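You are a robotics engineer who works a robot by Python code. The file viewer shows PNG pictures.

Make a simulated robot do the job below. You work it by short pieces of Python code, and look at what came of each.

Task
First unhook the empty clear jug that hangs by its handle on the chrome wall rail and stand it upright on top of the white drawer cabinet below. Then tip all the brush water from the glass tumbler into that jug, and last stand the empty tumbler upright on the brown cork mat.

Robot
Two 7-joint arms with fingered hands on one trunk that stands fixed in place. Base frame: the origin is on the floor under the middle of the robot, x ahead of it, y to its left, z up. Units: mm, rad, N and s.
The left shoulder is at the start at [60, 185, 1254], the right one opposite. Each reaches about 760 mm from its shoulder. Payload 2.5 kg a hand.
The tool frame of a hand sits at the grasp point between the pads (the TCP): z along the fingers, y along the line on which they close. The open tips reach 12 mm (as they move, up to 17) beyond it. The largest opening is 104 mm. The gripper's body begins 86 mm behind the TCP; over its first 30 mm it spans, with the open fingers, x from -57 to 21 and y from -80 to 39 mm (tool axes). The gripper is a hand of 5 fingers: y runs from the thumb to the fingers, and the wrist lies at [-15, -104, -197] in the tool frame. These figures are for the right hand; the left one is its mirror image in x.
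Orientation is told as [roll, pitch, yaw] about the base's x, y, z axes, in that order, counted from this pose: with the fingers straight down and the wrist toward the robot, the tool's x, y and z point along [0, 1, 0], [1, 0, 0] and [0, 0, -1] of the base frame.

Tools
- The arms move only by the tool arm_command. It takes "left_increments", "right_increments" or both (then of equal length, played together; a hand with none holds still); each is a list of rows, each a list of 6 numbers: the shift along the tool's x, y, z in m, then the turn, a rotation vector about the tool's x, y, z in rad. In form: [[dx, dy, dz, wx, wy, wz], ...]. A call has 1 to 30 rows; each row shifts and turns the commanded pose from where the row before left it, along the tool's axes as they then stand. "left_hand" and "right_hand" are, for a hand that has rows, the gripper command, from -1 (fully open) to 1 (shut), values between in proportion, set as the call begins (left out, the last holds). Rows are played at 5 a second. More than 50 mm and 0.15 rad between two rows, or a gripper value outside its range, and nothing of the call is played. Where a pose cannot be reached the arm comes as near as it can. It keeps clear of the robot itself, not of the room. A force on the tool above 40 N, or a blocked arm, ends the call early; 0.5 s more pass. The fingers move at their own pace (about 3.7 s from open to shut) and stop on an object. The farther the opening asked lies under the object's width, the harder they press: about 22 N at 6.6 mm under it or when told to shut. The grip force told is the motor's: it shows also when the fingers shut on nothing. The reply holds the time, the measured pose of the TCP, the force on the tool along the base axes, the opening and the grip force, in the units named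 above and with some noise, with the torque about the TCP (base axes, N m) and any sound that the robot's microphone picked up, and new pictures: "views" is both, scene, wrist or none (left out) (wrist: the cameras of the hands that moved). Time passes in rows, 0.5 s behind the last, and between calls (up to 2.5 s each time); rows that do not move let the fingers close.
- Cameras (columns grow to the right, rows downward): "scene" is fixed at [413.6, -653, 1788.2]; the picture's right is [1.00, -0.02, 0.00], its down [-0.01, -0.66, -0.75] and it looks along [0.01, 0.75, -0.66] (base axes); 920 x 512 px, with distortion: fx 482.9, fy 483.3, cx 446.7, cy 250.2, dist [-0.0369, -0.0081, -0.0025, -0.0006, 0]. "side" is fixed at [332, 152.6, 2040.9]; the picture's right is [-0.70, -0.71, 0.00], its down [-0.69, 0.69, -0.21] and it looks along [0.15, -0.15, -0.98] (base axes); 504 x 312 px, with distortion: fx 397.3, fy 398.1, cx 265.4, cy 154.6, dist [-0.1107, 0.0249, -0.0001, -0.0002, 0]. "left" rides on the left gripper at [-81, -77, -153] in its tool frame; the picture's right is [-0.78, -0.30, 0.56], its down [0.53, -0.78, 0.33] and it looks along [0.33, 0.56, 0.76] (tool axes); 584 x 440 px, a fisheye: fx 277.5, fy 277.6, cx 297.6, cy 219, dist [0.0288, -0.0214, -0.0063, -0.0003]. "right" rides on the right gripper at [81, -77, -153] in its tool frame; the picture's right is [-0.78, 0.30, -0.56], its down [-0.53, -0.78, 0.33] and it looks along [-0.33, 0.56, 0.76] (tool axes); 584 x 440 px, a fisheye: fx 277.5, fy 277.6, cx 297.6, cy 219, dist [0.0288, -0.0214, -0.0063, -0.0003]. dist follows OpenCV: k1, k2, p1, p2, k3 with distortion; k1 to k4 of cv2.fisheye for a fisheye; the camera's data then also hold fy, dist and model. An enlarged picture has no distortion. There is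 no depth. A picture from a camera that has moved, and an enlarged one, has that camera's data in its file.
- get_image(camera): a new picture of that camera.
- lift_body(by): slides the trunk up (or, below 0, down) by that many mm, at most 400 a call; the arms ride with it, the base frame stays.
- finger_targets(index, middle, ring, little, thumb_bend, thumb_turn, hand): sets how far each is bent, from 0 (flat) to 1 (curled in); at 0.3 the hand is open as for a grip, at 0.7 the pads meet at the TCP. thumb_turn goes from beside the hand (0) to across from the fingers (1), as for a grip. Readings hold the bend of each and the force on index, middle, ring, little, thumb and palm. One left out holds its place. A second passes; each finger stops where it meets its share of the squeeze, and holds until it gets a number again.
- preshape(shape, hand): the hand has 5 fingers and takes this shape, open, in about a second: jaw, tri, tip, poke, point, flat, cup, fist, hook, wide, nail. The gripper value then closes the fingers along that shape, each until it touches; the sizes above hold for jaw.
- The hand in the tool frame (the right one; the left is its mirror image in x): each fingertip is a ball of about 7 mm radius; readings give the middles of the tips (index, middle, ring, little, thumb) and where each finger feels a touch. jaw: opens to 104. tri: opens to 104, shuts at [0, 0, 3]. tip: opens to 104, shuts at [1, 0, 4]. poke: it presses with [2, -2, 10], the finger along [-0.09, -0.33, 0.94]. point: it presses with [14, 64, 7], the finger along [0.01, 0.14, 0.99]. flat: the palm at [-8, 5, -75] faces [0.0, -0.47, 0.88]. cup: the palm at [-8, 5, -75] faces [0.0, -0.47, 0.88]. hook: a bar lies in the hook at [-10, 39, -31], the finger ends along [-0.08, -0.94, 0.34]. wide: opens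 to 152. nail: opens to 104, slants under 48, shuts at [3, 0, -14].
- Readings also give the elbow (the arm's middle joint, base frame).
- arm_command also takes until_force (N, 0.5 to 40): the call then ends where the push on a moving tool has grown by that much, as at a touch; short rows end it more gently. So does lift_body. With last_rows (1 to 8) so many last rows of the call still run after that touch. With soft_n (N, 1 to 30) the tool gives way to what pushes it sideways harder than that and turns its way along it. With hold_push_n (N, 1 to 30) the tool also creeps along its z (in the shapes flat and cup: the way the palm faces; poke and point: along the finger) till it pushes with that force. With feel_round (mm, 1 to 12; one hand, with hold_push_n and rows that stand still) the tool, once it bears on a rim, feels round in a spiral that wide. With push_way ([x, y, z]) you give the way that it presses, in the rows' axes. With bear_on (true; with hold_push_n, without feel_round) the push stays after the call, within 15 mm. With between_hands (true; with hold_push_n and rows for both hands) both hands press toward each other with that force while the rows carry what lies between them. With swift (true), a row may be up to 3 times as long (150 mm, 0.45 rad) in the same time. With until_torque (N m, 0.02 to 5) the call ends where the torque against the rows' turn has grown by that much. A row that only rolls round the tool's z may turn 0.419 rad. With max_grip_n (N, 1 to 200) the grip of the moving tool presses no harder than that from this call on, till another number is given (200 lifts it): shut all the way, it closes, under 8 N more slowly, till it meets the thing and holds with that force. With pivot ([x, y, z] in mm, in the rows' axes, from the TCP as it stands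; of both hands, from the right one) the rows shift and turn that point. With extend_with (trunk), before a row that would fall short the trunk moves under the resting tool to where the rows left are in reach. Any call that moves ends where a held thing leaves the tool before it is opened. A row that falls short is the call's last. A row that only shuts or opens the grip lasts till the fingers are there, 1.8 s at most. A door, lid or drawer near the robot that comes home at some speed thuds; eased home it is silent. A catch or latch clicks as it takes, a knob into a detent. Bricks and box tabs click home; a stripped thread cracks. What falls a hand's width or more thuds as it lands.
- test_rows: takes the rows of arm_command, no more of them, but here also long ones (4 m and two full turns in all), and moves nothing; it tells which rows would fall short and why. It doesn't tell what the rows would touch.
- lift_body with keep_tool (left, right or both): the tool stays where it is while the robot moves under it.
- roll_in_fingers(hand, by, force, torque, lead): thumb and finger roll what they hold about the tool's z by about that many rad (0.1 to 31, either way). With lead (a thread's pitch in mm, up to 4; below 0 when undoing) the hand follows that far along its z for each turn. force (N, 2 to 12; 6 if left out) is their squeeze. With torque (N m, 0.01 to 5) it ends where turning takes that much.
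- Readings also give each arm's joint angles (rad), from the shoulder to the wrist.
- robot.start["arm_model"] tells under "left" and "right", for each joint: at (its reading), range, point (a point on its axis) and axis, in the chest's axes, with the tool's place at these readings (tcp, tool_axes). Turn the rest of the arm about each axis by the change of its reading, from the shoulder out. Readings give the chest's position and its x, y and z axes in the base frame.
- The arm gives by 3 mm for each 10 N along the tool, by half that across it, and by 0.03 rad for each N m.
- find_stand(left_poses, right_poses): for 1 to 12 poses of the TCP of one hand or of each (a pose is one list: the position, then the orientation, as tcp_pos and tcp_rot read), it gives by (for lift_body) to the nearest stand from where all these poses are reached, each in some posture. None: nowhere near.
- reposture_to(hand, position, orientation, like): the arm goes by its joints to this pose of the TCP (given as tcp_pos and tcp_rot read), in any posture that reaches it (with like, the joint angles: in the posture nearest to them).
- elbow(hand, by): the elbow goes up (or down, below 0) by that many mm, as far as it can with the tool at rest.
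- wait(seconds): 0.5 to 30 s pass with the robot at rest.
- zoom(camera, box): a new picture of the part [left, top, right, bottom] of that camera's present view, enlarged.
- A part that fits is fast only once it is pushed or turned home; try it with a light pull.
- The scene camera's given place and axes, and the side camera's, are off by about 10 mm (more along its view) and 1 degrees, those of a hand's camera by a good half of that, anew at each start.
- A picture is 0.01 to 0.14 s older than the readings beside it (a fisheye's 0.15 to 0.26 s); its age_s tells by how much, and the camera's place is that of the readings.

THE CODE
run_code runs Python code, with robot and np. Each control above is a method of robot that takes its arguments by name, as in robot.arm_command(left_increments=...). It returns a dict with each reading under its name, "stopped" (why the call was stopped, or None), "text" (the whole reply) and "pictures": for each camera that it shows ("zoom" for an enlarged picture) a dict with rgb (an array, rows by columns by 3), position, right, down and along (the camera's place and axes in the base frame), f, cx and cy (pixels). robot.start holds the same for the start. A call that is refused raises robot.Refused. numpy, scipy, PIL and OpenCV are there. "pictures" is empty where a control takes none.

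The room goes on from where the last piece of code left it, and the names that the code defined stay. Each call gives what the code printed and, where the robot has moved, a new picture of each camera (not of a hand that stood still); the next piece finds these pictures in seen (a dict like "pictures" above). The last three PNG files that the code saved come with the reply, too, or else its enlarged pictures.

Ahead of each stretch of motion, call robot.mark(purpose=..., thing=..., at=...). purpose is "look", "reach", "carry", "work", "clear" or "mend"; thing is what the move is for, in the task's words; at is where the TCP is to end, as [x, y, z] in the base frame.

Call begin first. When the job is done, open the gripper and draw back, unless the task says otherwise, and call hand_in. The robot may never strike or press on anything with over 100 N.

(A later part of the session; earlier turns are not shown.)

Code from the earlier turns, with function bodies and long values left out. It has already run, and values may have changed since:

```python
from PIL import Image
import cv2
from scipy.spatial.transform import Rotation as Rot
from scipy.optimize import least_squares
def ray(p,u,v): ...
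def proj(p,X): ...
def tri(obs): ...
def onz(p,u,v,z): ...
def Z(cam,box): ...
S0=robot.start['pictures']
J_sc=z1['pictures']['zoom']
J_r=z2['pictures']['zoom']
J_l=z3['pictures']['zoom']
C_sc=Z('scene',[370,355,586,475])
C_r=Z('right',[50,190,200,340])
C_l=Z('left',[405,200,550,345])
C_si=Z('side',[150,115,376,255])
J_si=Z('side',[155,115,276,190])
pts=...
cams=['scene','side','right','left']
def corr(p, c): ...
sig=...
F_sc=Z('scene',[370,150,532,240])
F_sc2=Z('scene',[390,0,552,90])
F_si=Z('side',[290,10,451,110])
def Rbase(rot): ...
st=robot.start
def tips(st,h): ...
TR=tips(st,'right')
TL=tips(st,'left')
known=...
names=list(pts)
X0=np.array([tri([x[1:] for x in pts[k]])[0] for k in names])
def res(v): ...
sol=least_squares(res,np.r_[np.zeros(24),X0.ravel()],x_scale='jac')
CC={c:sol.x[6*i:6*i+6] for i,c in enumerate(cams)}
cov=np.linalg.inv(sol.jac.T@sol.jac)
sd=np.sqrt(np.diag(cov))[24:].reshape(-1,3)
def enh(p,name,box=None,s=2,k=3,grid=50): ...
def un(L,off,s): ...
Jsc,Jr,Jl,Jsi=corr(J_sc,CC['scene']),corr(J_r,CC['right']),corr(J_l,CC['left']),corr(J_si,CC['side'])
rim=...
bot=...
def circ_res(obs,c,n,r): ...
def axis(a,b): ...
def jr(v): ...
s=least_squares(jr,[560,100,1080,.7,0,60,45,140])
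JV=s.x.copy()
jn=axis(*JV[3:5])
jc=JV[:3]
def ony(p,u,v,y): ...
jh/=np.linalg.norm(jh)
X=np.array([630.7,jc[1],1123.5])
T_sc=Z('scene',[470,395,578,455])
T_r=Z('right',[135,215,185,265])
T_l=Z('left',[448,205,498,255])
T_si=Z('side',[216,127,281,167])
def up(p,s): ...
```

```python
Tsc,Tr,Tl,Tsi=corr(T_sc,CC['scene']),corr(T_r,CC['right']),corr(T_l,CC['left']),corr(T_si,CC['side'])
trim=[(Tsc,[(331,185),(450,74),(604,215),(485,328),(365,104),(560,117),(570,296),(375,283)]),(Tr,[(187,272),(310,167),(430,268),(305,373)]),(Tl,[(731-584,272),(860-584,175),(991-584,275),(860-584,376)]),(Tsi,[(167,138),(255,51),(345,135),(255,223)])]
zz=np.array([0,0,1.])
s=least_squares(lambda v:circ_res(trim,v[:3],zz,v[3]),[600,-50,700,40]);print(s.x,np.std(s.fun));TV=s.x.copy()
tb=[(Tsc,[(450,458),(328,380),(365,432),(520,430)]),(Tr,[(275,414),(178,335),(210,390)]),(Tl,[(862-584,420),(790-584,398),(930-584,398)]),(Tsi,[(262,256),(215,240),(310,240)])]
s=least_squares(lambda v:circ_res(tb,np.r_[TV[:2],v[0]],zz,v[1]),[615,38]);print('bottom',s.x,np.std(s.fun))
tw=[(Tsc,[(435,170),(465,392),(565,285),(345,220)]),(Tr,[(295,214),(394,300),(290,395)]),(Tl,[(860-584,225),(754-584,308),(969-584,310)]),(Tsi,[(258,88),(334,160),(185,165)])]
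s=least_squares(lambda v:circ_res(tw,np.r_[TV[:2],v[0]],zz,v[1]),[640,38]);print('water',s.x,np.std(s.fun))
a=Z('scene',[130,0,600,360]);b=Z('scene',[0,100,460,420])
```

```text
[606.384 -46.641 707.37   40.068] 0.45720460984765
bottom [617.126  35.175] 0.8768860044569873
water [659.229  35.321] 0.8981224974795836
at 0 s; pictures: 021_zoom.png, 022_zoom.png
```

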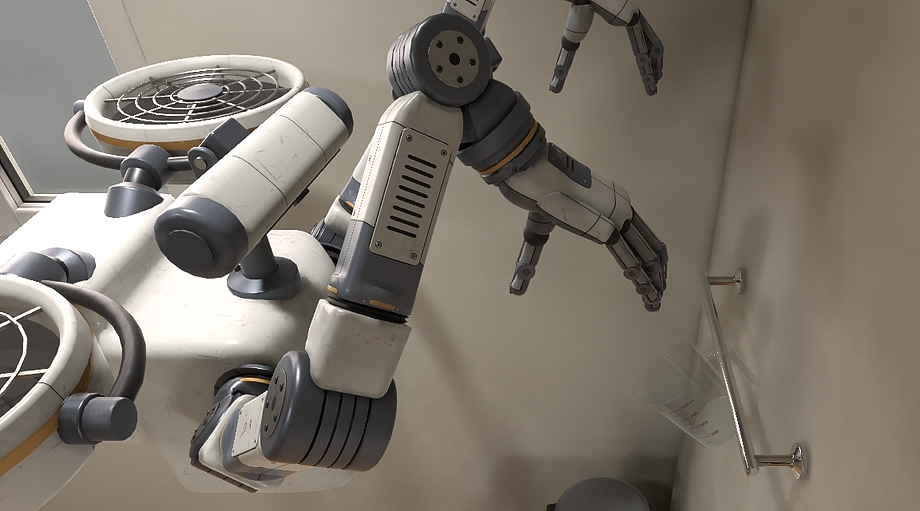

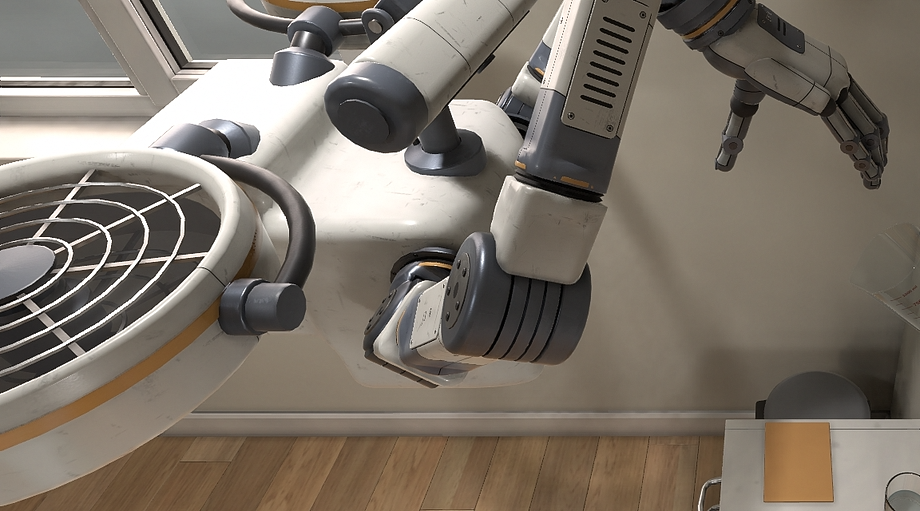

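```python
SC={c:corr(S0[c],CC[c]) for c in cams}
print('table corner',tri([(SC['right'],262,275),(SC['left'],538,153),(corr(F_si,CC['side']),57,163)]))
print('vice handle',tri([(SC['right'],201,380),(SC['side'],383,146)]))
print('left wall base',onz(SC['scene'],300,378,0),onz(corr(C_sc,CC['scene']),60,106,0))
print('bin top',tri([(corr(C_r,CC['right']),135,177),(SC['left'],411,321),(SC['scene'],464,364)]))
p=corr(F_sc2,CC['scene']);RL=Rbase(st['left_tcp_rot'])
for nm,u,v,xx in [('iMCP',545,55,-10),('iPIP',581,217,-15),('iDIP',603,298,-14),('itip',616,338,-6),('tMCP',293,150,0),('tIP',254,267,-8),('ttip',237,327,0),('palm',480,82,-10),('web',385,30,-10),('mPIP',641,180,3),('mDIP',639,277,3)]:
    X=ony(p,u,v,st['left_tcp_pos'][1]+xx);print(nm,RL.T@(X-st['left_tcp_pos']))
AM=st['arm_model']
def fk(h,q,cz):
    m=AM[h];R=np.eye(3);t=np.zeros(3);P=[];A=[]
    for i in range(7):
        a=np.array(m['axis'][i]);a=a/np.linalg.norm(a);p=np.array(m['point'][i])
        P.append(R@p+t);A.append(R@a)
        Ri=cv2.Rodrigues(a*(q[i]-m['at'][i]))[0]
        t=R@(p-Ri@p)+t;R=R@Ri
    o=np.array([0.5,0,cz])
    return R@np.array(m['tcp'])+t+o,R@np.array(m['tool_axes']).T,np.array(P)+o,np.array(A)
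for h in('left','right'):
    print(fk(h,st[h+'_joint angles'],1253)[:2]);print(fk(h,np.zeros(7),1253))
```

```text
table corner (array([ 667.579, -402.804,  749.329]), array([4.23 , 2.051, 3.663]))
vice handle (array([ 282.779, -287.834,  930.352]), array([0.245, 0.245]))
left wall base [-211.056  543.925   -0.   ] [147.193 533.209   0.   ]
bin top (array([478.045, 353.255, 374.04 ]), array([8.259, 5.319, 3.099]))
iMCP [-10.031  30.566 -78.044]
iPIP [-15.044  43.611 -35.05 ]
iDIP [-14.052  52.074 -11.264]
itip [-6.058 57.939  3.526]
tMCP [  0.042 -41.78  -48.911]
tIP [ -7.946 -53.54  -17.784]
ttip [  0.059 -59.053   2.942]
palm [-10.012  12.224 -70.721]
web [ -9.985 -15.566 -84.355]
mPIP [  2.937  62.759 -40.141]
mDIP [  2.935  64.605 -11.799]
(array([ 443.546,  191.167, 1492.804]), array([[ 0.   ,  1.   , -0.001],
       [ 1.   , -0.   ,  0.002],
       [ 0.002, -0.001, -1.   ]]))
(array([ 25.397, 169.865, 502.678]), array([[ 0.   ,  0.799, -0.602],
       [ 1.   , -0.   , -0.   ],
       [-0.   , -0.602, -0.799]]), array([[  60.5  ,  126.2  , 1253.   ],
       [  60.5  ,  185.   , 1253.   ],
       [  60.538,  184.947, 1172.044],
       [  80.508,  184.864,  983.007],
       [  60.512,  184.865,  899.819],
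       [  60.601,  184.871,  723.065],
       [  60.692,  184.821,  668.085]]), array([[ 0., -1.,  0.],
       [ 1.,  0.,  0.],
       [-0.,  0.,  1.],
       [-0., -1.,  0.],
       [-0.,  0.,  1.],
       [ 0., -1.,  0.],
       [-0.,  0.,  1.]]))
(array([ 414.461, -156.454, 1434.713]), array([[ 0.   ,  1.   , -0.001],
       [ 1.   , -0.   , -0.   ],
       [-0.   , -0.001, -1.   ]]))
(array([  25.135, -169.973,  502.602]), array([[ 0.   ,  0.799, -0.602],
       [ 1.   , -0.   , -0.   ],
       [-0.   , -0.602, -0.799]]), array([[  60.5  , -126.2  , 1253.   ],
       [  60.5  , -185.   , 1253.   ],
       [  60.498, -184.969, 1171.992],
       [  80.399, -185.046,  983.008],
       [  60.431, -184.974,  899.756],
       [  60.419, -184.968,  722.976],
       [  60.448, -184.968,  667.996]]), array([[ 0., -1.,  0.],
       [-1.,  0., -0.],
       [-0., -0., -1.],
       [-0., -1.,  0.],
       [ 0., -0., -1.],
       [-0., -1.,  0.],
       [ 0., -0., -1.]]))
at 0 s; pictures: none, as the robot has not moved
```

```python
V_sc=Z('scene',[300,432,444,512]);V_r=Z('right',[160,290,310,440]);V_si=Z('side',[310,60,504,180])
print(tri([(SC['right'],201,380),(SC['side'],383,146),(SC['scene'],375,510)]))
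```

```text
(array([ 278.752, -313.438,  858.161]), array([3.499, 2.663, 1.318]))
at 0 s; pictures: 023_zoom.png, 024_zoom.png, 025_zoom.png
```

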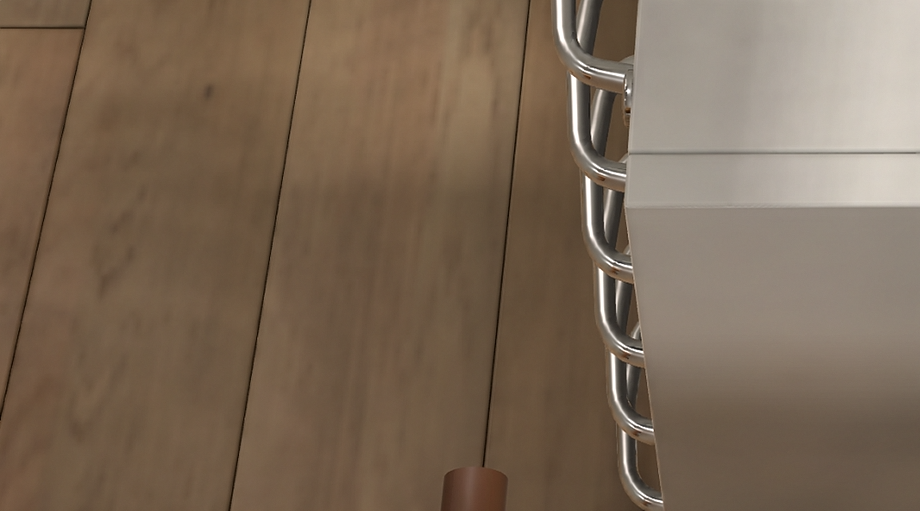

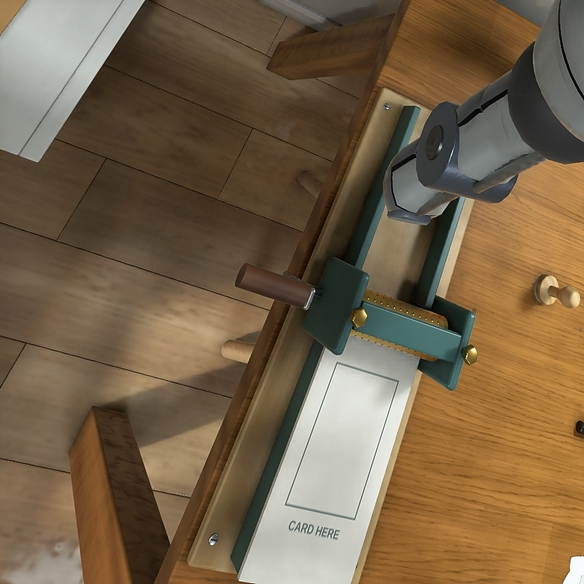

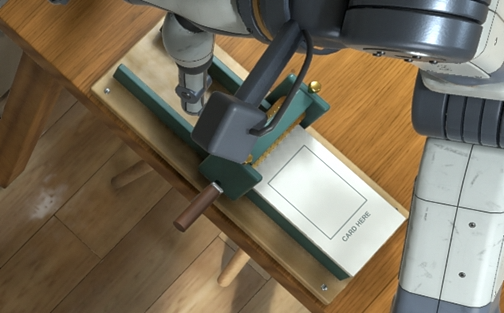

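```python
robot.mark(purpose='reach',thing='clear jug',at=[598,98,1037])
r=robot.preshape(shape='wide',hand='left');print(r['text'])
W_sc=Z('scene',[390,0,552,90])
```

```text
time_s: 0.9
left_tcp_pos: [443.6, 191.3, 1493.3]
left_tcp_rot: [0.0, 0.002, 0.001]
left_contact_force: [0.1, 0.9, -0.6]
left_moment: [-0.01, 0.0, -0.02]
left_width: 149.4
left_finger_force: 0.1
left_shape: wide
left_bend: [0.14, 0.17, 0.16, 0.03, 0.0, 1.0]
left_finger forces: [0.0, 0.0, 0.0, 0.1, 0.0, 0.0]
left_fingertips: [[-6.2, 82.0, -13.0], [11.1, 82.1, -11.9], [27.9, 79.7, -13.7], [44.9, 75.5, -34.3], [0.1, -82.6, -13.9]]
left_joint angles: [2.48, 0.312, -1.234, 0.583, 1.356, -2.011, 0.267]
left_elbow: [218.0, 249.6, 1463.7]
right_tcp_pos: [413.3, -155.8, 1435.6]
right_tcp_rot: [0.0, -0.001, 0.0]
right_contact_force: [0.2, -0.1, -0.7]
right_moment: [-0.02, 0.01, -0.02]
right_width: 103.7
right_finger_force: 0.0
right_shape: jaw
right_bend: [0.3, 0.3, 0.3, 0.3, 0.3, 0.97]
right_finger forces: [0.1, 0.1, 0.0, 0.2, 0.0, 0.0]
right_fingertips: [[5.9, 57.8, 3.0], [-10.6, 59.0, 3.4], [-28.3, 59.0, 0.0], [-42.5, 56.3, -18.6], [0.2, -59.3, 2.4]]
right_joint angles: [2.365, 0.55, -1.227, 1.243, -1.583, 2.011, -2.429]
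right_elbow: [225.9, -311.1, 1430.3]
trunk travel left (down, up): [-649.0, 291.0]
chest position: [1.0, 0.2, 1252.7]
chest axes: [[1.0, 0.0, 0.0], [0.0, 1.0, 0.0], [0.0, 0.0, 1.0]]
at 1 s; pictures: scene, left, side, 027_zoom.png
```

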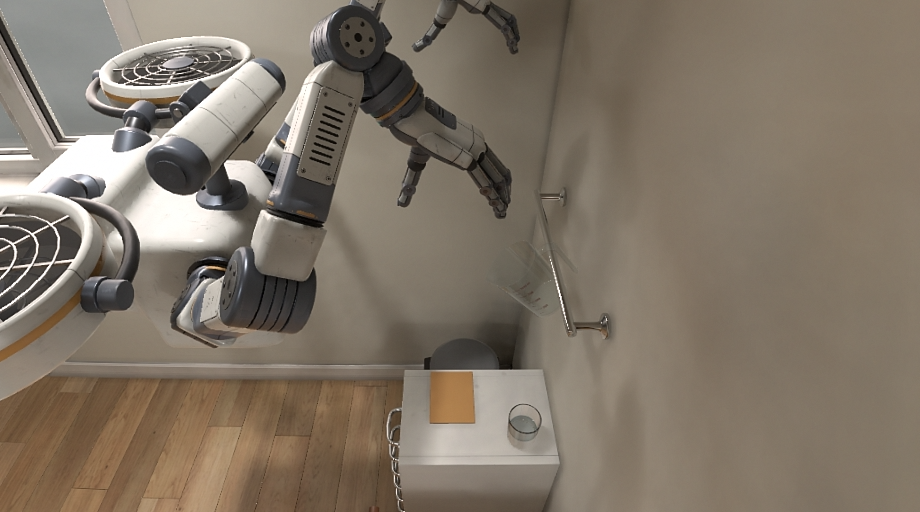

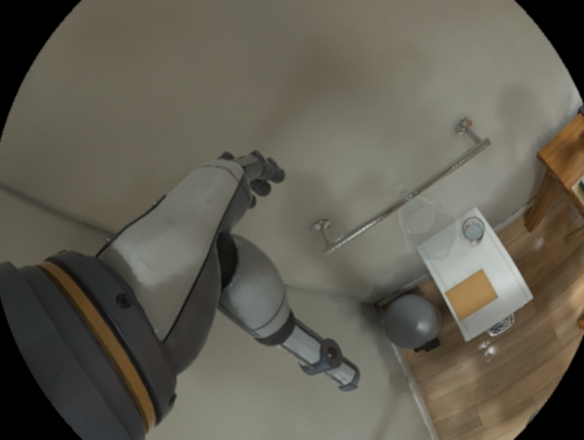

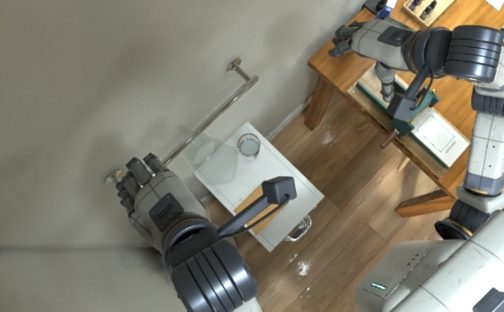

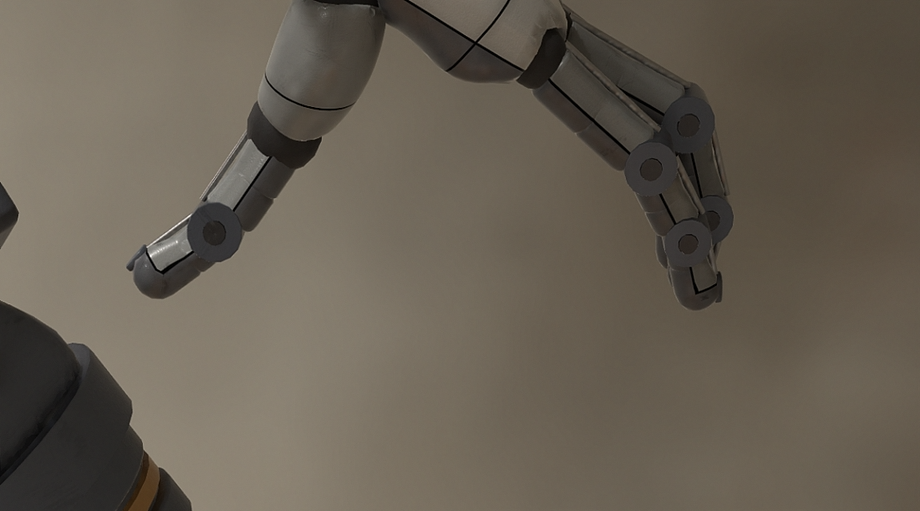

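```python
from scipy.spatial.transform import Slerp
last=r
def pose(h,r=None):
    r=r or last;return np.array(r[h+'_tcp_pos'],float),Rbase(r[h+'_tcp_rot'])
def Rside(h,psi,phi):
    psi,phi=np.radians([psi,phi])
    z=np.array([np.cos(phi)*np.cos(psi),np.cos(phi)*np.sin(psi),-np.sin(phi)])
    y=np.array([-np.sin(psi),np.cos(psi),0])*(1 if h=='left' else -1)
    return np.stack([np.cross(y,z),y,z],1)
def rpy(R): return Rot.from_matrix(R@np.array([[0,1,0],[1,0,0],[0,0,-1.]])).as_euler('xyz')
def rows_from(p0,R0,P):
    out=[]
    for p,R in P:
        out.append([float(x) for x in np.r_[R0.T@(p-p0)/1000,Rot.from_matrix(R0.T@R).as_rotvec()]]);p0,R0=p,R
    return out
def rmax(rows):
    a=np.array(rows);return len(a),round(np.linalg.norm(a[:,:3],axis=1).max()*1000,1),round(np.linalg.norm(a[:,3:],axis=1).max(),3)
def ease(n,ramp=.25):
    t=(np.arange(n)+.5)/n;v=np.minimum(1,np.minimum(t,1-t)/ramp);v=np.sin(v*np.pi/2);return np.cumsum(v)/v.sum()
def slerp(R0,R1,s): return R0@Rot.from_rotvec(Rot.from_matrix(R0.T@R1).as_rotvec()*s).as_matrix()
def bez(C,s):
    C=[np.array(c,float) for c in C]
    while len(C)>1: C=[a*(1-s)+b*s for a,b in zip(C,C[1:])]
    return C[0]
def ik(h,p,R,cz,q0,w=1.0,qref=None):
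    lo,hi=np.array(AM[h]['range']).T;qref=q0 if qref is None else qref
    def f(q):
        pp,RR,_,_=fk(h,q,cz);return np.r_[pp-p,200*Rot.from_matrix(RR@R.T).as_rotvec(),w*(q-qref)]
    s=least_squares(f,np.clip(q0,lo+1e-3,hi-1e-3),bounds=(lo,hi));return s.x,np.linalg.norm(s.fun[:6])
RJ=np.stack([jh,np.cross(jn,jh),jn],1);JB=jc-jn*145
Rg_j=Rside('left',-30,3);pg_j=np.array([0,0,73.])-Rg_j@np.array([0,5,-5.])
RG=RJ@Rg_j;PG=JB+RJ@pg_j;PRE=PG-RG[:,2]*105
PPL=np.array([570,90,615.])+pg_j
print(PG,PRE,rpy(RG),PPL)
qn=np.array([0.2,0.35,0,1.3,1.2,0,0.3])
for cz in(1053,1000):
  for nm,p,R in(('pre',PRE,RG),('g',PG,RG),('un',PG+jn*115,RG),('pl',PPL,Rg_j)):
    q,e=ik('left',p,R,cz,qn);P=fk('left',q,cz)[2];print(cz,nm,q,round(e,1),P[3],P[5])
p0,R0=pose('left')
P=[(bez([p0,p0+[0,0,-120],PRE+[0,0,200]-RG[:,2]*30+[0,0,40],PRE+[0,0,200]],s),slerp(R0,RG,s)) for s in ease(26)]
rows=rows_from(p0,R0,P);print(rmax(rows));print(robot.test_rows(left_increments=rows)['text'])
```

```text
[ 599.754   91.535 1037.541] [527.468 143.976 982.318] [-2.16  -0.331  1.157] [571.824  83.173 687.738]
1053 pre [ 0.149  0.226 -0.329  1.731  0.983  0.638  0.694] 0.0 [118.424 238.976 794.102] [361.258 152.378 832.844]
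1053 g [ 0.457  0.022 -0.338  1.49   1.013  0.547  0.552] 0.0 [196.698 184.23  819.021] [433.539  99.928 888.073]
1053 un [ 0.354 -0.035 -0.302  2.003  1.777  0.406 -0.383] 0.0 [171.93  169.483 806.749] [358.454 100.144 975.189]
1053 pl [ 0.165 -0.036 -0.338  1.056  1.049  0.539  0.603] 0.0 [123.458 168.545 790.203] [348.334  91.583 683.075]
1000 pre [ 0.175  0.132 -0.224  1.877  1.11   0.429  0.484] 0.0 [126.409 216.037 739.252] [361.258 152.362 832.848]
1000 g [ 0.5   -0.085 -0.22   1.596  1.123  0.361  0.325] 0.0 [206.484 157.552 773.655] [433.539  99.912 888.076]
1000 un [ 0.569  0.126 -0.423  2.044  2.105  0.66  -0.58 ] 0.0 [220.82  210.719 783.36 ] [358.44  100.144 975.208]
1000 pl [ 0.066 -0.151 -0.156  1.354  1.179  0.318  0.248] 0.0 [ 97.832 141.267 735.443] [348.342  91.557 683.073]
(26, np.float64(19.0), np.float64(0.102))
every row is in reach
left fingertips at the last pose, as now bent (base frame): [[546.0, 221.0, 1208.0], [557.0, 221.0, 1195.0], [566.0, 221.0, 1180.0], [561.0, 227.0, 1154.0], [487.0, 79.0, 1149.0]]
at 1 s; pictures: scene, side
```

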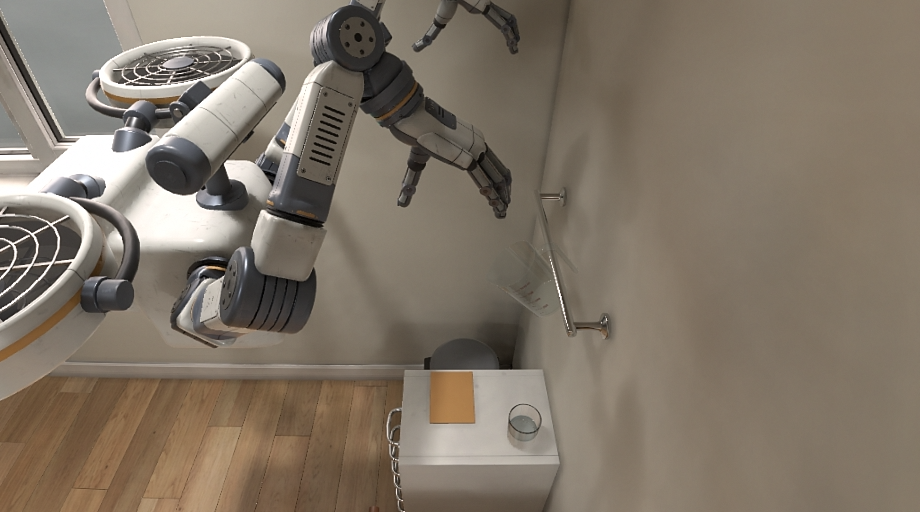

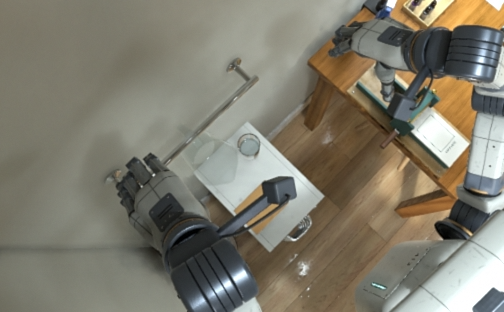

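```python
def seg(a,b,ra,rb,n=4):
    t=np.linspace(0,1,n)[:,None];return np.hstack([np.array(a)*(1-t)+np.array(b)*t,ra*(1-t)+rb*t])
def hand(h,s):
    L=lambda a,b:np.array(a,float)*(1-s)+np.array(b,float)*s
    ch={'index':[(11,31,-78),L((8,44,-35),(8,66,-49)),L((7,52,-11),(7,78,-27)),L((6,58,3.5),(6,82,-13))],
    'middle':[(-8,38,-82),L((-10,63,-40),(-10,80,-56)),L((-11,64.6,-12),(-11,87,-29)),L((-11,59,4),(-11,82,-12))],
    'ring':[(-27,35,-83),L((-28,60,-42),(-28,77,-57)),L((-28,63,-15),(-28,84,-30)),L((-28,60,0),(-28,80,-14))],
    'little':[(-45,27,-85),L((-44,44,-52),(-45,60,-64)),L((-43,52,-33),(-45,71,-48)),L((-43,57,-19),(-45,75.5,-34))],
    'thumb':[L((0,-42,-49),(0,-44,-52)),L((0,-53.5,-18),(0,-65,-29)),L((0,-59,2),(0,-82.6,-14))]}
    S=[];N=[]
    for k,c in ch.items():
        rr=np.linspace(10,7.5,len(c))
        for i in range(len(c)-1):S.append(seg(c[i],c[i+1],rr[i],rr[i+1]));N+=[k]*4
    S.append(seg((0,-42,-66),(0,-33,-95),16,20));N+=['thenar']*4
    for x in(5,-17,-40):S.append(seg((x,18,-89),(x*.8-3,-40,-125),18,24,5));N+=['palm']*5
    S.append(seg((-15,-60,-140),(-15,-104,-197),42,45));N+=['wrist']*4
    S.append(seg((20,-75,-160),(85,-85,-165),14,26));N+=['cam']*4
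    S=np.vstack(S)
    if h=='left':S[:,0]*=-1
    return S,np.array(N)
def d_box(X,lo,hi):
    q=np.maximum(np.array(lo)-X,X-np.array(hi));return np.linalg.norm(np.maximum(q,0),axis=1)+np.minimum(q.max(1),0)
def d_cap(X,a,b,r):
    a=np.array(a,float);b=np.array(b,float);t=np.clip((X-a)@(b-a)/((b-a)@(b-a)),0,1);return np.linalg.norm(X-a-t[:,None]*(b-a),axis=1)-r
def d_cone(X,B,R,r0,r1,H):
    Y=(X-B)@R;rad=np.hypot(Y[:,0],Y[:,1]);a=rad-(r0+(r1-r0)*np.clip(Y[:,2]/H,0,1));b=np.maximum(-Y[:,2],Y[:,2]-H)
    return np.hypot(np.maximum(a,0),np.maximum(b,0))+np.minimum(np.maximum(a,b),0)
def d_jug(X,B,R):
    Y=(X-B)@R
    return np.min([d_cone(X,B,R,48.4,59.5,145),d_cap(Y,(-42,0,115),(-58,0,138),14),d_cap(Y,(57,0,135),(90,0,135),11),d_cap(Y,(95,0,130),(92,0,32),11)],0)
def env(X,jug=None,tumb=True):
    D={'wall':700-X[:,0],'lwall':535-X[:,1],'rail':d_cap(X,(631,-121,1123.5),(631,320,1123.5),8),'cab':d_box(X,(255,-119,0),(695,160,615)),'mat':d_box(X,(371,-9,610),(489,150,620)),
    'bench':d_box(X,(-300,-1000,0),(670,-400,765)),'crank':d_cap(X,(279,-318,858),(279,-400,858),12),'press':d_box(X,(220,-560,750),(340,-390,880))}
    if jug is not None:D['jug']=d_jug(X,*jug)
    if tumb is not False:D['tumb']=d_cone(X,np.array([606.4,-46.6,615]) if tumb is True else tumb,np.eye(3),36,40,92.5)
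    return D
def clear(h,p,R,s,jug=None,tumb=True,skip=()):
    S,N=hand(h,s);X=p+S[:,:3]@R.T;out={}
    for k,d in env(X,jug,tumb).items():
        if k in skip:continue
        d=d-S[:,3];out[k]=(round(float(d.min()),1),str(N[d.argmin()]))
    return sorted(out.items(),key=lambda x:x[1][0])
print(clear('left',PG,RG,1,(JB,RJ))[:3]);print(clear('left',PRE,RG,1,(JB,RJ))[:3])
for d in(80,60,40,20,10):print(d,clear('left',PG-RG[:,2]*d,RG,1,(JB,RJ))[:2])
PRE=PG-RG[:,2]*95
ps=p0+[0,0,-200]
def reachpath(ps,R0):return [(bez([ps,ps+[-20,25,-170],[420,225,930],PRE],s),slerp(R0,RG,s)) for s in ease(24)]
q=np.array(last['left_joint angles'])
for i,(p,R) in enumerate(reachpath(ps,R0)):
    q,e=ik('left',p,R,1053,q,qref=q*.8+qn*.2);print(p.round(),clear('left',p,R,1,(JB,RJ))[:1],q.round(2),round(e,1))
rows=rows_from(ps,R0,reachpath(ps,R0));print(rmax(rows));print(robot.test_rows(left_increments=rows)['text'])
```

```text
[('jug', (3.7, 'thumb')), ('rail', (47.2, 'index')), ('wall', (54.7, 'ring'))]
[('jug', (74.0, 'index')), ('wall', (127.0, 'ring')), ('rail', (128.9, 'index'))]
80 [('jug', (54.3, 'index')), ('rail', (108.2, 'index'))]
60 [('jug', (40.2, 'index')), ('rail', (92.1, 'index'))]
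40 [('jug', (28.4, 'index')), ('rail', (76.3, 'index'))]
20 [('jug', (17.7, 'thumb')), ('rail', (61.2, 'index'))]
10 [('jug', (10.8, 'thumb')), ('rail', (54.0, 'index'))]
[ 443.  192. 1290.] [('wall', (161.7, 'middle'))] [ 2.47  0.35 -1.23  0.65  1.38 -2.01  0.31] 0.0
[ 442.  193. 1280.] [('wall', (163.7, 'middle'))] [ 2.41  0.44 -1.17  0.84  1.38 -2.01  0.42] 0.0
[ 440.  195. 1264.] [('wall', (166.9, 'middle'))] [ 2.31  0.55 -1.05  1.06  1.37 -2.01  0.55] 0.0
[ 438.  198. 1243.] [('rail', (164.4, 'middle'))] [ 2.16  0.65 -0.89  1.29  1.34 -2.01  0.68] 0.0
[ 436.  201. 1219.] [('jug', (151.3, 'index'))] [ 1.98  0.74 -0.72  1.52  1.31 -1.99  0.8 ] 0.0
[ 435.  203. 1193.] [('jug', (138.0, 'index'))] [ 1.79  0.83 -0.57  1.73  1.31 -1.92  0.9 ] 0.0
[ 433.  206. 1168.] [('jug', (125.7, 'index'))] [ 1.58  0.93 -0.42  1.91  1.31 -1.82  0.98] 0.0
[ 433.  207. 1143.] [('jug', (114.9, 'index'))] [ 1.32  1.03 -0.27  2.07  1.3  -1.67  1.06] 0.0
[ 433.  208. 1119.] [('jug', (105.9, 'index'))] [ 1.    1.1  -0.06  2.21  1.27 -1.49  1.12] 0.0
[ 434.  208. 1096.] [('jug', (99.2, 'index'))] [ 0.64  1.04  0.2   2.32  1.17 -1.38  1.13] 0.0
[ 436.  208. 1075.] [('jug', (94.8, 'index'))] [ 0.39  0.91  0.36  2.4   1.06 -1.28  1.11] 0.0
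[ 439.  207. 1055.] [('jug', (92.9, 'index'))] [ 0.21  0.76  0.43  2.45  0.96 -1.15  1.06] 0.0
[ 442.  205. 1037.] [('jug', (93.0, 'index'))] [ 0.08  0.6   0.44  2.47  0.88 -1.01  0.99] 0.0
[ 447.  202. 1021.] [('jug', (94.5, 'index'))] [-0.02  0.45  0.41  2.46  0.83 -0.85  0.91] 0.0
[ 454.  198. 1007.] [('jug', (96.5, 'index'))] [-0.08  0.33  0.36  2.41  0.82 -0.67  0.8 ] 0.0
[461. 193. 995.] [('jug', (98.7, 'index'))] [-0.12  0.24  0.3   2.35  0.86 -0.5   0.7 ] 0.0
[470. 186. 987.] [('jug', (99.8, 'index'))] [-0.14  0.2   0.21  2.27  0.93 -0.3   0.6 ] 0.0
[480. 179. 980.] [('jug', (98.5, 'index'))] [-0.14  0.22  0.1   2.17  1.01 -0.08  0.53] 0.0
[492. 171. 978.] [('jug', (94.4, 'index'))] [-0.09  0.27 -0.04  2.07  1.03  0.15  0.55] 0.0
[504. 161. 978.] [('jug', (87.9, 'index'))] [-0.02  0.27 -0.15  1.96  1.02  0.32  0.59] 0.0
[516. 153. 980.] [('jug', (80.2, 'index'))] [ 0.05  0.25 -0.23  1.87  1.    0.45  0.63] 0.0
[526. 146. 984.] [('jug', (72.9, 'index'))] [ 0.12  0.22 -0.28  1.79  0.98  0.54  0.66] 0.0
[532. 141. 986.] [('jug', (67.7, 'index'))] [ 0.16  0.2  -0.31  1.73  0.97  0.6   0.68] 0.0
[534. 139. 988.] [('jug', (65.9, 'index'))] [ 0.17  0.2  -0.32  1.71  0.97  0.62  0.69] 0.0
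(24, np.float64(25.9), np.float64(0.11))
left hand would fall short: row 15, 16, 17, 18, 19, 20, 21, 22, 23 (row 15: joint 3, 7 at its end (1 is at the shoulder); short by 5.0 mm and 0.035 rad; another posture of the arm reaches the last pose; with extend_with the robot looks for a place from which the rows are in reach)
left fingertips at the last pose, as now bent (base frame): [[553.0, 216.0, 1213.0], [564.0, 216.0, 1200.0], [572.0, 216.0, 1185.0], [567.0, 222.0, 1159.0], [493.0, 74.0, 1154.0]]
at 1 s; pictures: scene, side
```

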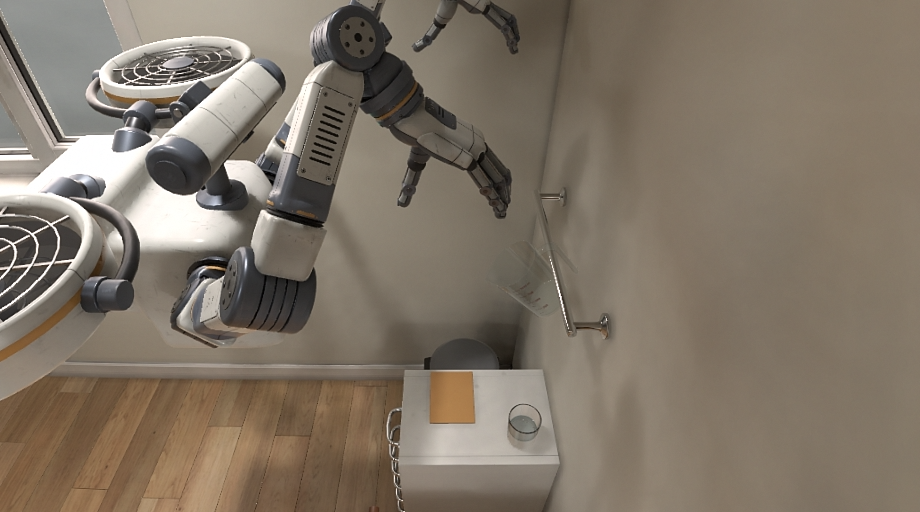

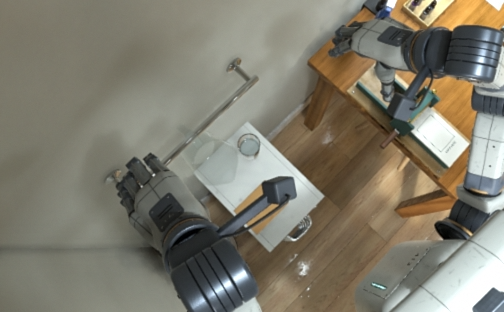

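```python
def jpath(h,q0,q1,cz,s,jug,n=12,show=True):
    a=fk(h,q0,cz)[0];b=fk(h,q1,cz)[0];out=[]
    for t in np.linspace(0,1,n+1):
        q=q0*(1-t)+q1*t;p,R,P,_=fk(h,q,cz);dl=d_cap(p[None],a,b,0)[0];c=clear(h,p,R,s,jug)[0];out.append((dl,c[1][0]))
        if show:print(round(t,2),p.round(),round(dl),c,P[3].round())
    out=np.array(out);return out[:,0].max(),out[:,1].min()
ql0=np.array(last['left_joint angles'])
for back in(95,150,190):
    Pp=PG-RG[:,2]*back
    q1,e=ik('left',Pp,RG,1053,qn);print(back,Pp,q1,e,jpath('left',ql0,q1,1053,1,(JB,RJ),show=back==150),jpath('left',ql0,q1,1253,1,(JB,RJ),show=False))
    print(' descent',min(clear('left',Pp+[0,0,z],RG,1,(JB,RJ))[0][1][0] for z in range(0,201,10)))
```

```text
95 [534.352 138.982 987.578] [ 0.177  0.205 -0.331  1.715  0.989  0.623  0.676] 0.008332035872322119 (np.float64(239.37076672092127), np.float64(-64.5)) (np.float64(239.37076672092127), np.float64(-34.4))
 descent -0.3
0.0 [ 444.  191. 1293.] 0 ('wall', (161.0, 'middle')) [ 217.  250. 1264.]
0.08 [ 521.  154. 1246.] 77 ('wall', (85.5, 'middle')) [ 255.  250. 1229.]
0.17 [ 581.  110. 1195.] 140 ('wall', (28.2, 'middle')) [ 286.  251. 1187.]
0.25 [ 622.   65. 1144.] 190 ('wall', (-11.7, 'ring')) [ 308.  252. 1139.]
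0.33 [ 647.   23. 1100.] 228 ('wall', (-34.8, 'ring')) [ 320.  253. 1088.]
0.42 [ 658.  -10. 1064.] 253 ('wall', (-43.9, 'ring')) [ 322.  254. 1036.]
0.5 [ 658.  -30. 1037.] 264 ('jug', (-64.4, 'wrist')) [313. 255. 984.]
0.58 [ 651.  -34. 1018.] 259 ('jug', (-64.3, 'wrist')) [294. 256. 936.]
0.67 [ 638.  -20. 1005.] 238 ('jug', (-47.4, 'palm')) [265. 257. 892.]
0.75 [618.  12. 992.] 200 ('jug', (-51.1, 'index')) [229. 258. 854.]
0.83 [590.  57. 981.] 146 ('jug', (-36.0, 'index')) [185. 260. 825.]
0.92 [549. 110. 969.] 78 ('jug', (28.9, 'index')) [137. 261. 805.]
1.0 [496. 166. 959.] 0 ('jug', (112.7, 'index')) [ 85. 263. 795.]
150 [496.488 166.451 958.651] [ 0.022  0.315 -0.318  1.785  0.954  0.714  0.785] 0.008521847410516991 (np.float64(263.91360614473905), np.float64(-64.4)) (np.float64(263.91360614473905), np.float64(-43.9))
 descent 35.1
190 [468.95  186.428 937.614] [-0.088  0.389 -0.303  1.809  0.922  0.797  0.872] 0.008739965467420863 (np.float64(282.6282799933744), np.float64(-83.5)) (np.float64(282.6282799933744), np.float64(-51.8))
 descent 65.7
at 1 s; pictures: none, as the robot has not moved
```

```python
def track(h,q,P,cz,sub=4):
    lo,hi=np.array(AM[h]['range']).T;Q=[];q=q.copy();pp,Rp=fk(h,q,cz)[:2]
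    for p,R in P:
        for t in np.arange(1,sub+1)/sub:
            pt=pp*(1-t)+p*t;Rt=slerp(Rp,R,t)
            for it in range(2):
                a,Ra,Pj,A=fk(h,q,cz);J=np.vstack([np.cross(A,a-Pj).T/1000,A.T*.3]);e=np.r_[(pt-a)/1000,.3*Rot.from_matrix(Rt@Ra.T).as_rotvec()]
                for k in range(3):
                    dq=J.T@np.linalg.solve(J@J.T+1e-5*np.eye(6),e);bad=((q>=hi)&(dq>0))|((q<=lo)&(dq<0))
                    if not bad.any():break
                    J[:,bad]=0
                q=np.clip(q+dq,lo,hi)
        pp,Rp=p,R;Q.append(q.copy())
    return np.array(Q)
print(track('left',ql0,reachpath(ps,R0),1053)[::3].round(2))
PRE=PG-RG[:,2]*100
for c1,c2 in(([50,0,-150],[480,180,970]),([70,-30,-130],[470,170,980]),([90,0,-130],[480,200,980]),([50,-60,-150],[460,140,960])):
    P=[(bez([ps,ps+c1,c2,PRE],s),slerp(R0,RG,s)) for s in ease(24)]
    ex=[(PG,RG),(PG+jn*115,RG),(PPL+[-30,0,200],Rg_j),(PPL,Rg_j)]
    Q=track('left',ql0,P,1053)
    print(c1,c2,min(clear('left',p,R,1,(JB,RJ))[0][1] for p,R in P),Q[-1].round(2),fk('left',Q[-1],1053)[2][3])
    t=robot.test_rows(left_increments=rows_from(ps,R0,P+ex));print(t['text'].split('\n')[0])
print(t.keys())
```

```text
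[[ 2.47  0.35 -1.23  0.65  1.38 -2.01  0.31]
 [ 2.28  0.71 -1.11  1.29  1.49 -1.9   0.7 ]
 [ 1.97  1.16 -1.    1.91  1.52 -1.51  1.03]
 [ 1.66  1.61 -1.1   2.32  1.31 -0.84  1.34]
 [ 1.69  1.76 -1.7   2.47  0.02 -0.45  2.42]
 [ 2.27  1.73 -2.57  2.48 -0.69 -0.67  3.  ]
 [ 2.36  1.86 -2.57  2.51 -0.6  -0.65  3.  ]
 [ 2.47  1.96 -2.57  2.51 -0.49 -0.58  3.  ]]
[50, 0, -150] [480, 180, 970] (56.9, 'index') [ 0.14 -0.4   0.25  1.72 -0.65  0.5   1.92] [114.038  83.872 807.638]
left hand would fall short: row 20, 26 (row 20: the arm would meet the robot's body; short by 8.0 mm and 0.105 rad; another posture of the arm reaches the last pose; with extend_with the robot looks for a place from which the rows are in reach)
[70, -30, -130] [470, 170, 980] (45.5, 'index') [ 0.14 -0.4   0.25  1.72 -0.65  0.5   1.92] [114.037  83.872 807.638]
left hand would fall short: row 20, 26 (row 20: the arm would meet the robot's body; short by 7.0 mm and 0.087 rad; another posture of the arm reaches the last pose; with extend_with the robot looks for a place from which the rows are in reach)
[90, 0, -130] [480, 200, 980] (54.8, 'middle') [ 0.14 -0.4   0.25  1.72 -0.65  0.5   1.92] [114.037  83.872 807.637]
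left hand would fall short: row 20, 26 (row 20: the arm would meet the robot's body; short by 8.0 mm and 0.087 rad; another posture of the arm reaches the last pose; with extend_with the robot looks for a place from which the rows are in reach)
[50, -60, -150] [460, 140, 960] (25.0, 'index') [ 0.14 -0.4   0.25  1.72 -0.65  0.5   1.92] [114.038  83.872 807.638]
left hand would fall short: row 26 (row 26: the arm would meet the robot's body; short by 48.0 mm and 0.0 rad; another posture of the arm reaches the last pose; with extend_with the robot looks for a place from which the rows are in reach)
dict_keys(['stopped', 'text', 'left hand would fall short', 'left fingertips at the last pose, as now bent (base frame)', 'pictures'])
at 1 s; pictures: scene, side
```

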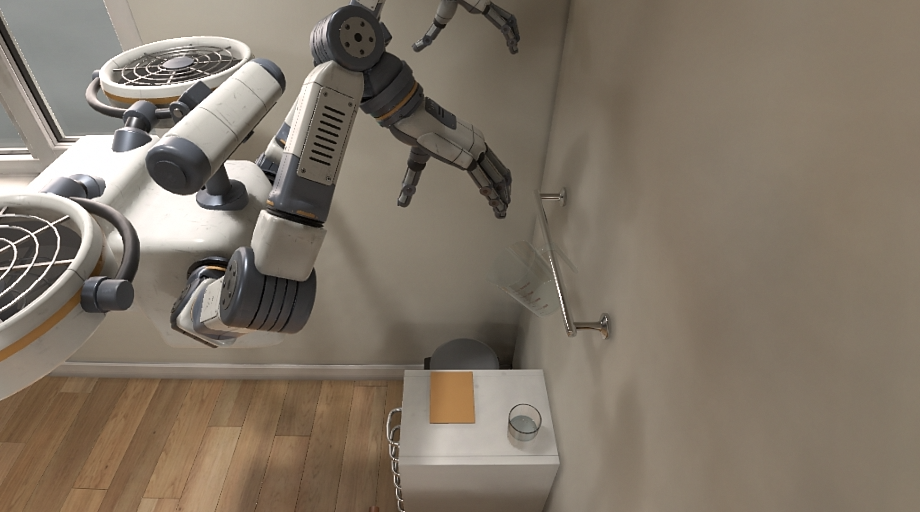

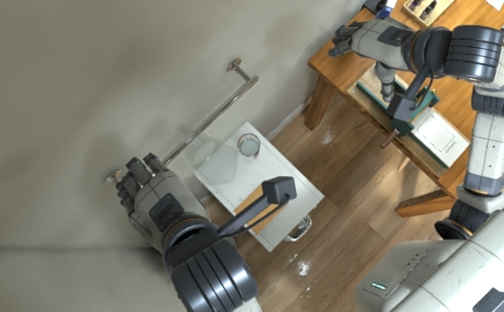

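```python
def lin(a,b,n): return [(a[0]*(1-t)+b[0]*t,slerp(a[1],b[1],t)) for t in np.arange(1,n+1)/n]
ex=[(PRE,RG),(PG,RG),(PG+jn*115,RG),(PG+jn*115+[-30,0,-80],RG),(PPL+[-30,0,200],Rg_j),(PPL,Rg_j)]
EX=sum([lin(a,b,4) for a,b in zip(ex,ex[1:])],[])
for c1,c2 in(([0,0,-150],[470,180,970]),([20,30,-150],[470,220,970]),([30,60,-130],[480,250,980]),([40,80,-130],[490,270,980]),([20,70,-130],[470,260,980]),([10,40,-130],[460,230,980]),([0,20,-130],[450,200,980]),([40,120,-130],[490,290,980])):
    P=[(bez([ps,ps+c1,c2,PRE],s),slerp(R0,RG,s)) for s in ease(24)]
    Q=track('left',ql0,P+EX,1053,sub=2)
    print(c1,c2,min(clear('left',p,R,1,(JB,RJ))[0][1] for p,R in P),'max q2',Q[:24,1].max().round(2),'maxstep',np.abs(np.diff(Q[:24],axis=0)).max().round(2))
    for i in(23,27,31,-1):print('   ',Q[i].round(2),fk('left',Q[i],1053)[2][3].round())
    t=robot.test_rows(left_increments=rows_from(ps,R0,P+ex[1:]));print(t['text'].split('\n')[0][:150])
```

```text
[0, 0, -150] [470, 180, 970] (61.1, 'index') max q2 1.57 maxstep 0.84
    [ 0.14 -0.4   0.25  1.72 -0.65  0.5   1.92] [114.  84. 808.]
    [ 0.42 -0.4   0.14  1.49 -0.33  0.38  1.51] [179.  82. 833.]
    [ 0.29 -0.4  -0.05  2.   -0.23 -0.02  1.39] [150.  78. 821.]
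    [ 1.8  -0.4   2.57  2.51 -2.39  2.01  2.34] [ 311.   90. 1093.]
left hand would fall short: row 20, 26 (row 20: the arm would meet the robot's body; short by 9.0 mm and 0.087 rad; another posture of the arm reaches
[20, 30, -150] [470, 220, 970] (69.9, 'index') max q2 1.63 maxstep 1.12
    [ 0.14 -0.4   0.25  1.72 -0.65  0.5   1.92] [114.  84. 808.]
    [ 0.42 -0.4   0.14  1.49 -0.33  0.38  1.51] [179.  82. 833.]
    [ 0.29 -0.4  -0.05  2.   -0.23 -0.02  1.39] [150.  78. 821.]
    [ 1.8  -0.4   2.57  2.51 -2.39  2.01  2.34] [ 311.   90. 1093.]
left hand would fall short: row 15, 21 (row 15: joint 7 at its end (1 is at the shoulder); short by 6.0 mm and 0.035 rad; another posture of the arm r
[30, 60, -130] [480, 250, 980] (69.9, 'index') max q2 2.57 maxstep 6.0
    [2.97 2.57 2.57 2.01 0.56 1.11 1.08] [ 37. 323. 821.]
    [2.97 2.57 2.57 2.18 1.27 0.89 0.37] [ 37. 323. 821.]
    [2.97 2.57 2.57 2.41 1.25 0.85 0.25] [ 37. 323. 821.]
    [ 2.97  2.57  2.57  1.88  2.05  0.64 -0.04] [ 37. 323. 821.]
left hand would fall short: row 15, 16, 17, 18, 19, 20, 21, 22, 23, 24, 25, 26, 27, 28, 29 (row 15: joint 7 at its end (1 is at the shoulder); short b
[40, 80, -130] [490, 270, 980] (69.8, 'middle') max q2 2.02 maxstep 5.78
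    [ 0.12 -0.31  0.15  1.72  2.74 -0.45 -1.41] [110. 106. 799.]
    [ 0.42 -0.4   0.14  1.49  2.81 -0.38 -1.63] [179.  82. 833.]
    [ 0.29 -0.4  -0.06  2.    2.65  0.04 -1.5 ] [150.  78. 821.]
    [ 0.14 -0.12 -0.19  1.06  0.81  0.47  0.71] [118. 149. 791.]
left hand would fall short: row 15, 16, 17, 18, 19, 20, 21, 22, 23, 24, 25, 26, 27, 28, 29 (row 15: joint 3, 7 at its end (1 is at the shoulder); shor
[20, 70, -130] [470, 260, 980] (69.9, 'index') max q2 2.57 maxstep 6.0
    [-0.37  2.57  2.57  2.51  0.2   2.01 -3.  ] [ 129.  323. 1276.]
    [-0.32  2.57  2.57  2.51  0.24  2.01 -3.  ] [ 118.  323. 1279.]
    [-0.86  2.57  2.57  2.51  0.79  2.01 -3.  ] [ 225.  323. 1218.]
    [-1.15  2.57  0.28  2.05  2.86  1.13  1.  ] [ 278.  328. 1129.]
left hand would fall short: row 15, 16, 17, 18, 19, 20, 21, 22, 23, 24, 25, 26, 27, 28, 29 (row 15: joint 7 at its end (1 is at the shoulder); short b
[10, 40, -130] [460, 230, 980] (69.9, 'index') max q2 1.67 maxstep 3.29
    [-1.15 -0.4  -1.32  2.51  2.86 -0.47  3.  ] [-158.   62.  951.]
    [-1.15 -0.4  -1.37  2.51  2.86 -0.43  3.  ] [-158.   61.  951.]
    [-1.15 -0.4  -1.55  2.51  2.86 -0.47  3.  ] [-159.   61.  955.]
    [-1.15 -0.4  -0.78  2.51  2.86  0.01  3.  ] [-156.   67.  941.]
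left hand would fall short: row 15, 16, 17, 18, 19, 20, 21, 22, 23, 24, 25, 26, 27, 28, 29 (row 15: joint 7 at its end (1 is at the shoulder); short b
[0, 20, -130] [450, 200, 980] (69.9, 'index') max q2 1.64 maxstep 1.12
    [ 0.14 -0.4   0.25  1.72 -0.65  0.5   1.92] [114.  84. 808.]
    [ 0.42 -0.4   0.14  1.49 -0.33  0.38  1.51] [179.  82. 833.]
    [ 0.29 -0.4  -0.05  2.   -0.23 -0.02  1.39] [150.  78. 821.]
    [ 1.8  -0.4   2.57  2.51 -2.39  2.01  2.34] [ 311.   90. 1093.]
left hand would fall short: row 16, 21 (row 16: joint 7 at its end (1 is at the shoulder); short by 16.0 mm and 0.105 rad; another posture of the arm 
[40, 120, -130] [490, 290, 980] (69.8, 'middle') max q2 2.01 maxstep 0.87
    [ 2.5   2.01 -2.57  2.51 -0.47 -0.55  3.  ] [ 11. 434. 960.]
    [-1.15 -0.4   2.57  1.75 -2.86  2.01  3.  ] [-177.   90.  965.]
    [ 0.28 -0.4  -0.06  2.    0.79  0.01  0.36] [149.  78. 820.]
    [ 1.8  -0.4   2.57  2.51 -2.39  2.01  2.34] [ 311.   90. 1093.]
left hand would fall short: row 15, 16, 17, 18, 19, 20, 21, 22, 23, 24, 25, 26, 27, 28, 29 (row 15: joint 3, 7 at its end (1 is at the shoulder); shor
at 1 s; pictures: scene, side
```

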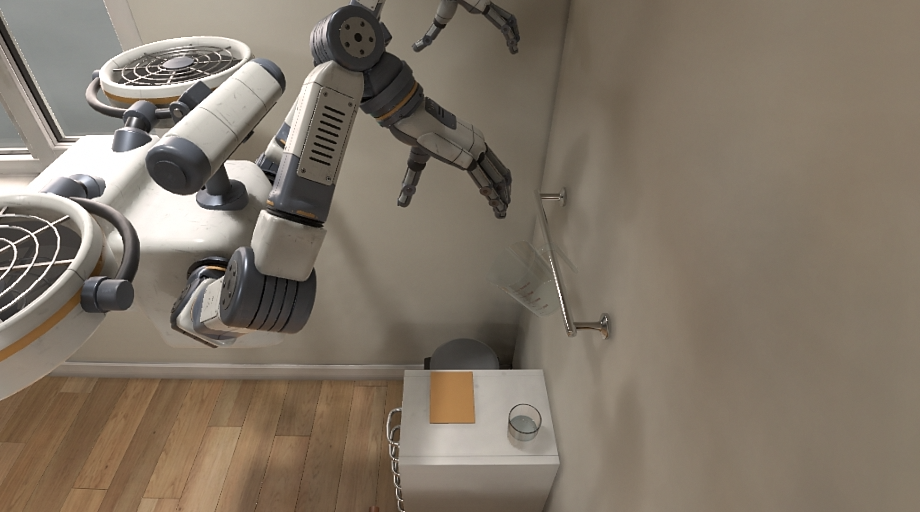

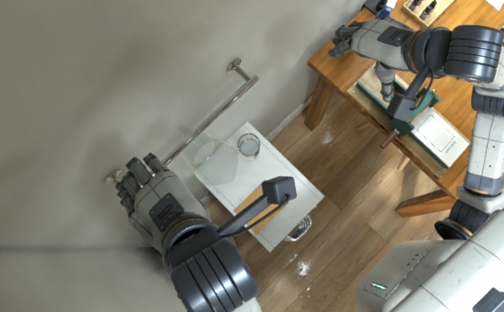

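```python
def evalq(q1,cz):
    a=fk('left',ql0,cz)[0];b=fk('left',q1,cz)[0];dl=[];mx=[]
    S,N=hand('left',1)
    for t in np.linspace(0,1,13):
        p,R,P,_=fk('left',ql0*(1-t)+q1*t,cz);X=p+S[:,:3]@R.T
        dl.append(d_cap(p[None],a,b,0)[0]);mx.append(min((d-S[:,3]).min() for d in env(X,(JB,RJ)).values()))
    return max(dl),min(mx)
for pm in([440,200,1100],[450,200,1050],[450,240,1050],[460,200,1000],[470,230,1000]):
  for sr in(.45,.6,.75,.9):
    Rm=slerp(R0,RG,sr)
    q1,e=ik('left',np.array(pm,float),Rm,1053,np.array([0.4,0.6,-0.2,2.1,1.2,-.5,0.8]))
    print(pm,sr,q1.round(2),round(e,1),np.round(evalq(q1,1053)),np.round(evalq(q1,1253)),fk('left',q1,1053)[2][3].round())
```

```text
[440, 200, 1100] 0.45 [ 0.51  1.1   0.23  2.36  1.1  -1.19  1.26] 0.0 [103.   7.] [103.  68.] [136. 428. 959.]
[440, 200, 1100] 0.6 [ 0.28  0.69  0.4   2.49  0.83 -1.09  1.22] 0.0 [151. -10.] [151.  58.] [134. 362. 862.]
[440, 200, 1100] 0.75 [ 0.14  0.29  0.38  2.51  0.66 -0.81  1.1 ] 1.4 [224. -13.] [224.  55.] [115. 269. 801.]
[440, 200, 1100] 0.9 [ 0.05 -0.07  0.3   2.45  0.7  -0.47  0.86] 0.0 [304.   4.] [304.  62.] [ 94. 171. 785.]
[450, 200, 1050] 0.45 [ 0.29  0.93  0.29  2.4   0.97 -1.14  1.14] 0.0 [118. -16.] [118.  55.] [124. 405. 909.]
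[450, 200, 1050] 0.6 [ 0.09  0.55  0.39  2.46  0.79 -0.92  1.05] 0.0 [174. -18.] [174.  46.] [100. 333. 829.]
[450, 200, 1050] 0.75 [-0.03  0.22  0.35  2.44  0.76 -0.6   0.89] 0.0 [245. -39.] [245.  47.] [ 72. 249. 790.]
[450, 200, 1050] 0.9 [-0.1   0.05  0.21  2.33  0.93 -0.17  0.67] 0.0 [301. -45.] [301.  44.] [ 52. 202. 783.]
[450, 240, 1050] 0.45 [ 0.19  0.92  0.47  2.31  1.12 -1.12  0.95] 0.0 [133. -14.] [133.  57.] [107. 405. 902.]
[450, 240, 1050] 0.6 [ 0.02  0.62  0.54  2.37  1.01 -0.85  0.93] 0.0 [187. -17.] [187.  45.] [ 82. 350. 840.]
[450, 240, 1050] 0.75 [-0.07  0.36  0.47  2.36  0.97 -0.53  0.85] 0.0 [246. -33.] [246.  40.] [ 60. 288. 802.]
[450, 240, 1050] 0.9 [-0.13  0.22  0.3   2.28  1.08 -0.11  0.71] 0.0 [295. -53.] [295.  35.] [ 46. 251. 791.]
[460, 200, 1000] 0.45 [ 0.12  0.8   0.29  2.39  0.86 -1.03  1.01] 0.0 [134. -16.] [134.  41.] [101. 382. 872.]
[460, 200, 1000] 0.6 [-0.06  0.47  0.35  2.39  0.8  -0.73  0.88] 0.0 [194. -39.] [194.  34.] [ 66. 313. 814.]
[460, 200, 1000] 0.75 [-0.16  0.26  0.27  2.32  0.9  -0.34  0.71] 0.0 [252. -63.] [252.  32.] [ 38. 259. 793.]
[460, 200, 1000] 0.9 [-0.19  0.31  0.04  2.17  1.02  0.21  0.68] 0.0 [277. -59.] [277.   5.] [ 30. 268. 797.]
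[470, 230, 1000] 0.45 [ 0.08  0.84  0.37  2.29  0.99 -0.96  0.9 ] 0.0 [140. -14.] [140.  37.] [ 93. 391. 880.]
[470, 230, 1000] 0.6 [-0.07  0.56  0.41  2.3   0.95 -0.67  0.82] 0.0 [195. -26.] [195.  27.] [ 63. 335. 828.]
[470, 230, 1000] 0.75 [-0.16  0.39  0.31  2.23  1.04 -0.27  0.69] 0.0 [247. -51.] [247.  20.] [ 40. 294. 806.]
[470, 230, 1000] 0.9 [-0.18  0.43  0.08  2.1   1.04  0.25  0.78] 0.0 [274. -64.] [274. -11.] [ 37. 298. 808.]
at 1 s; pictures: none, as the robot has not moved
```

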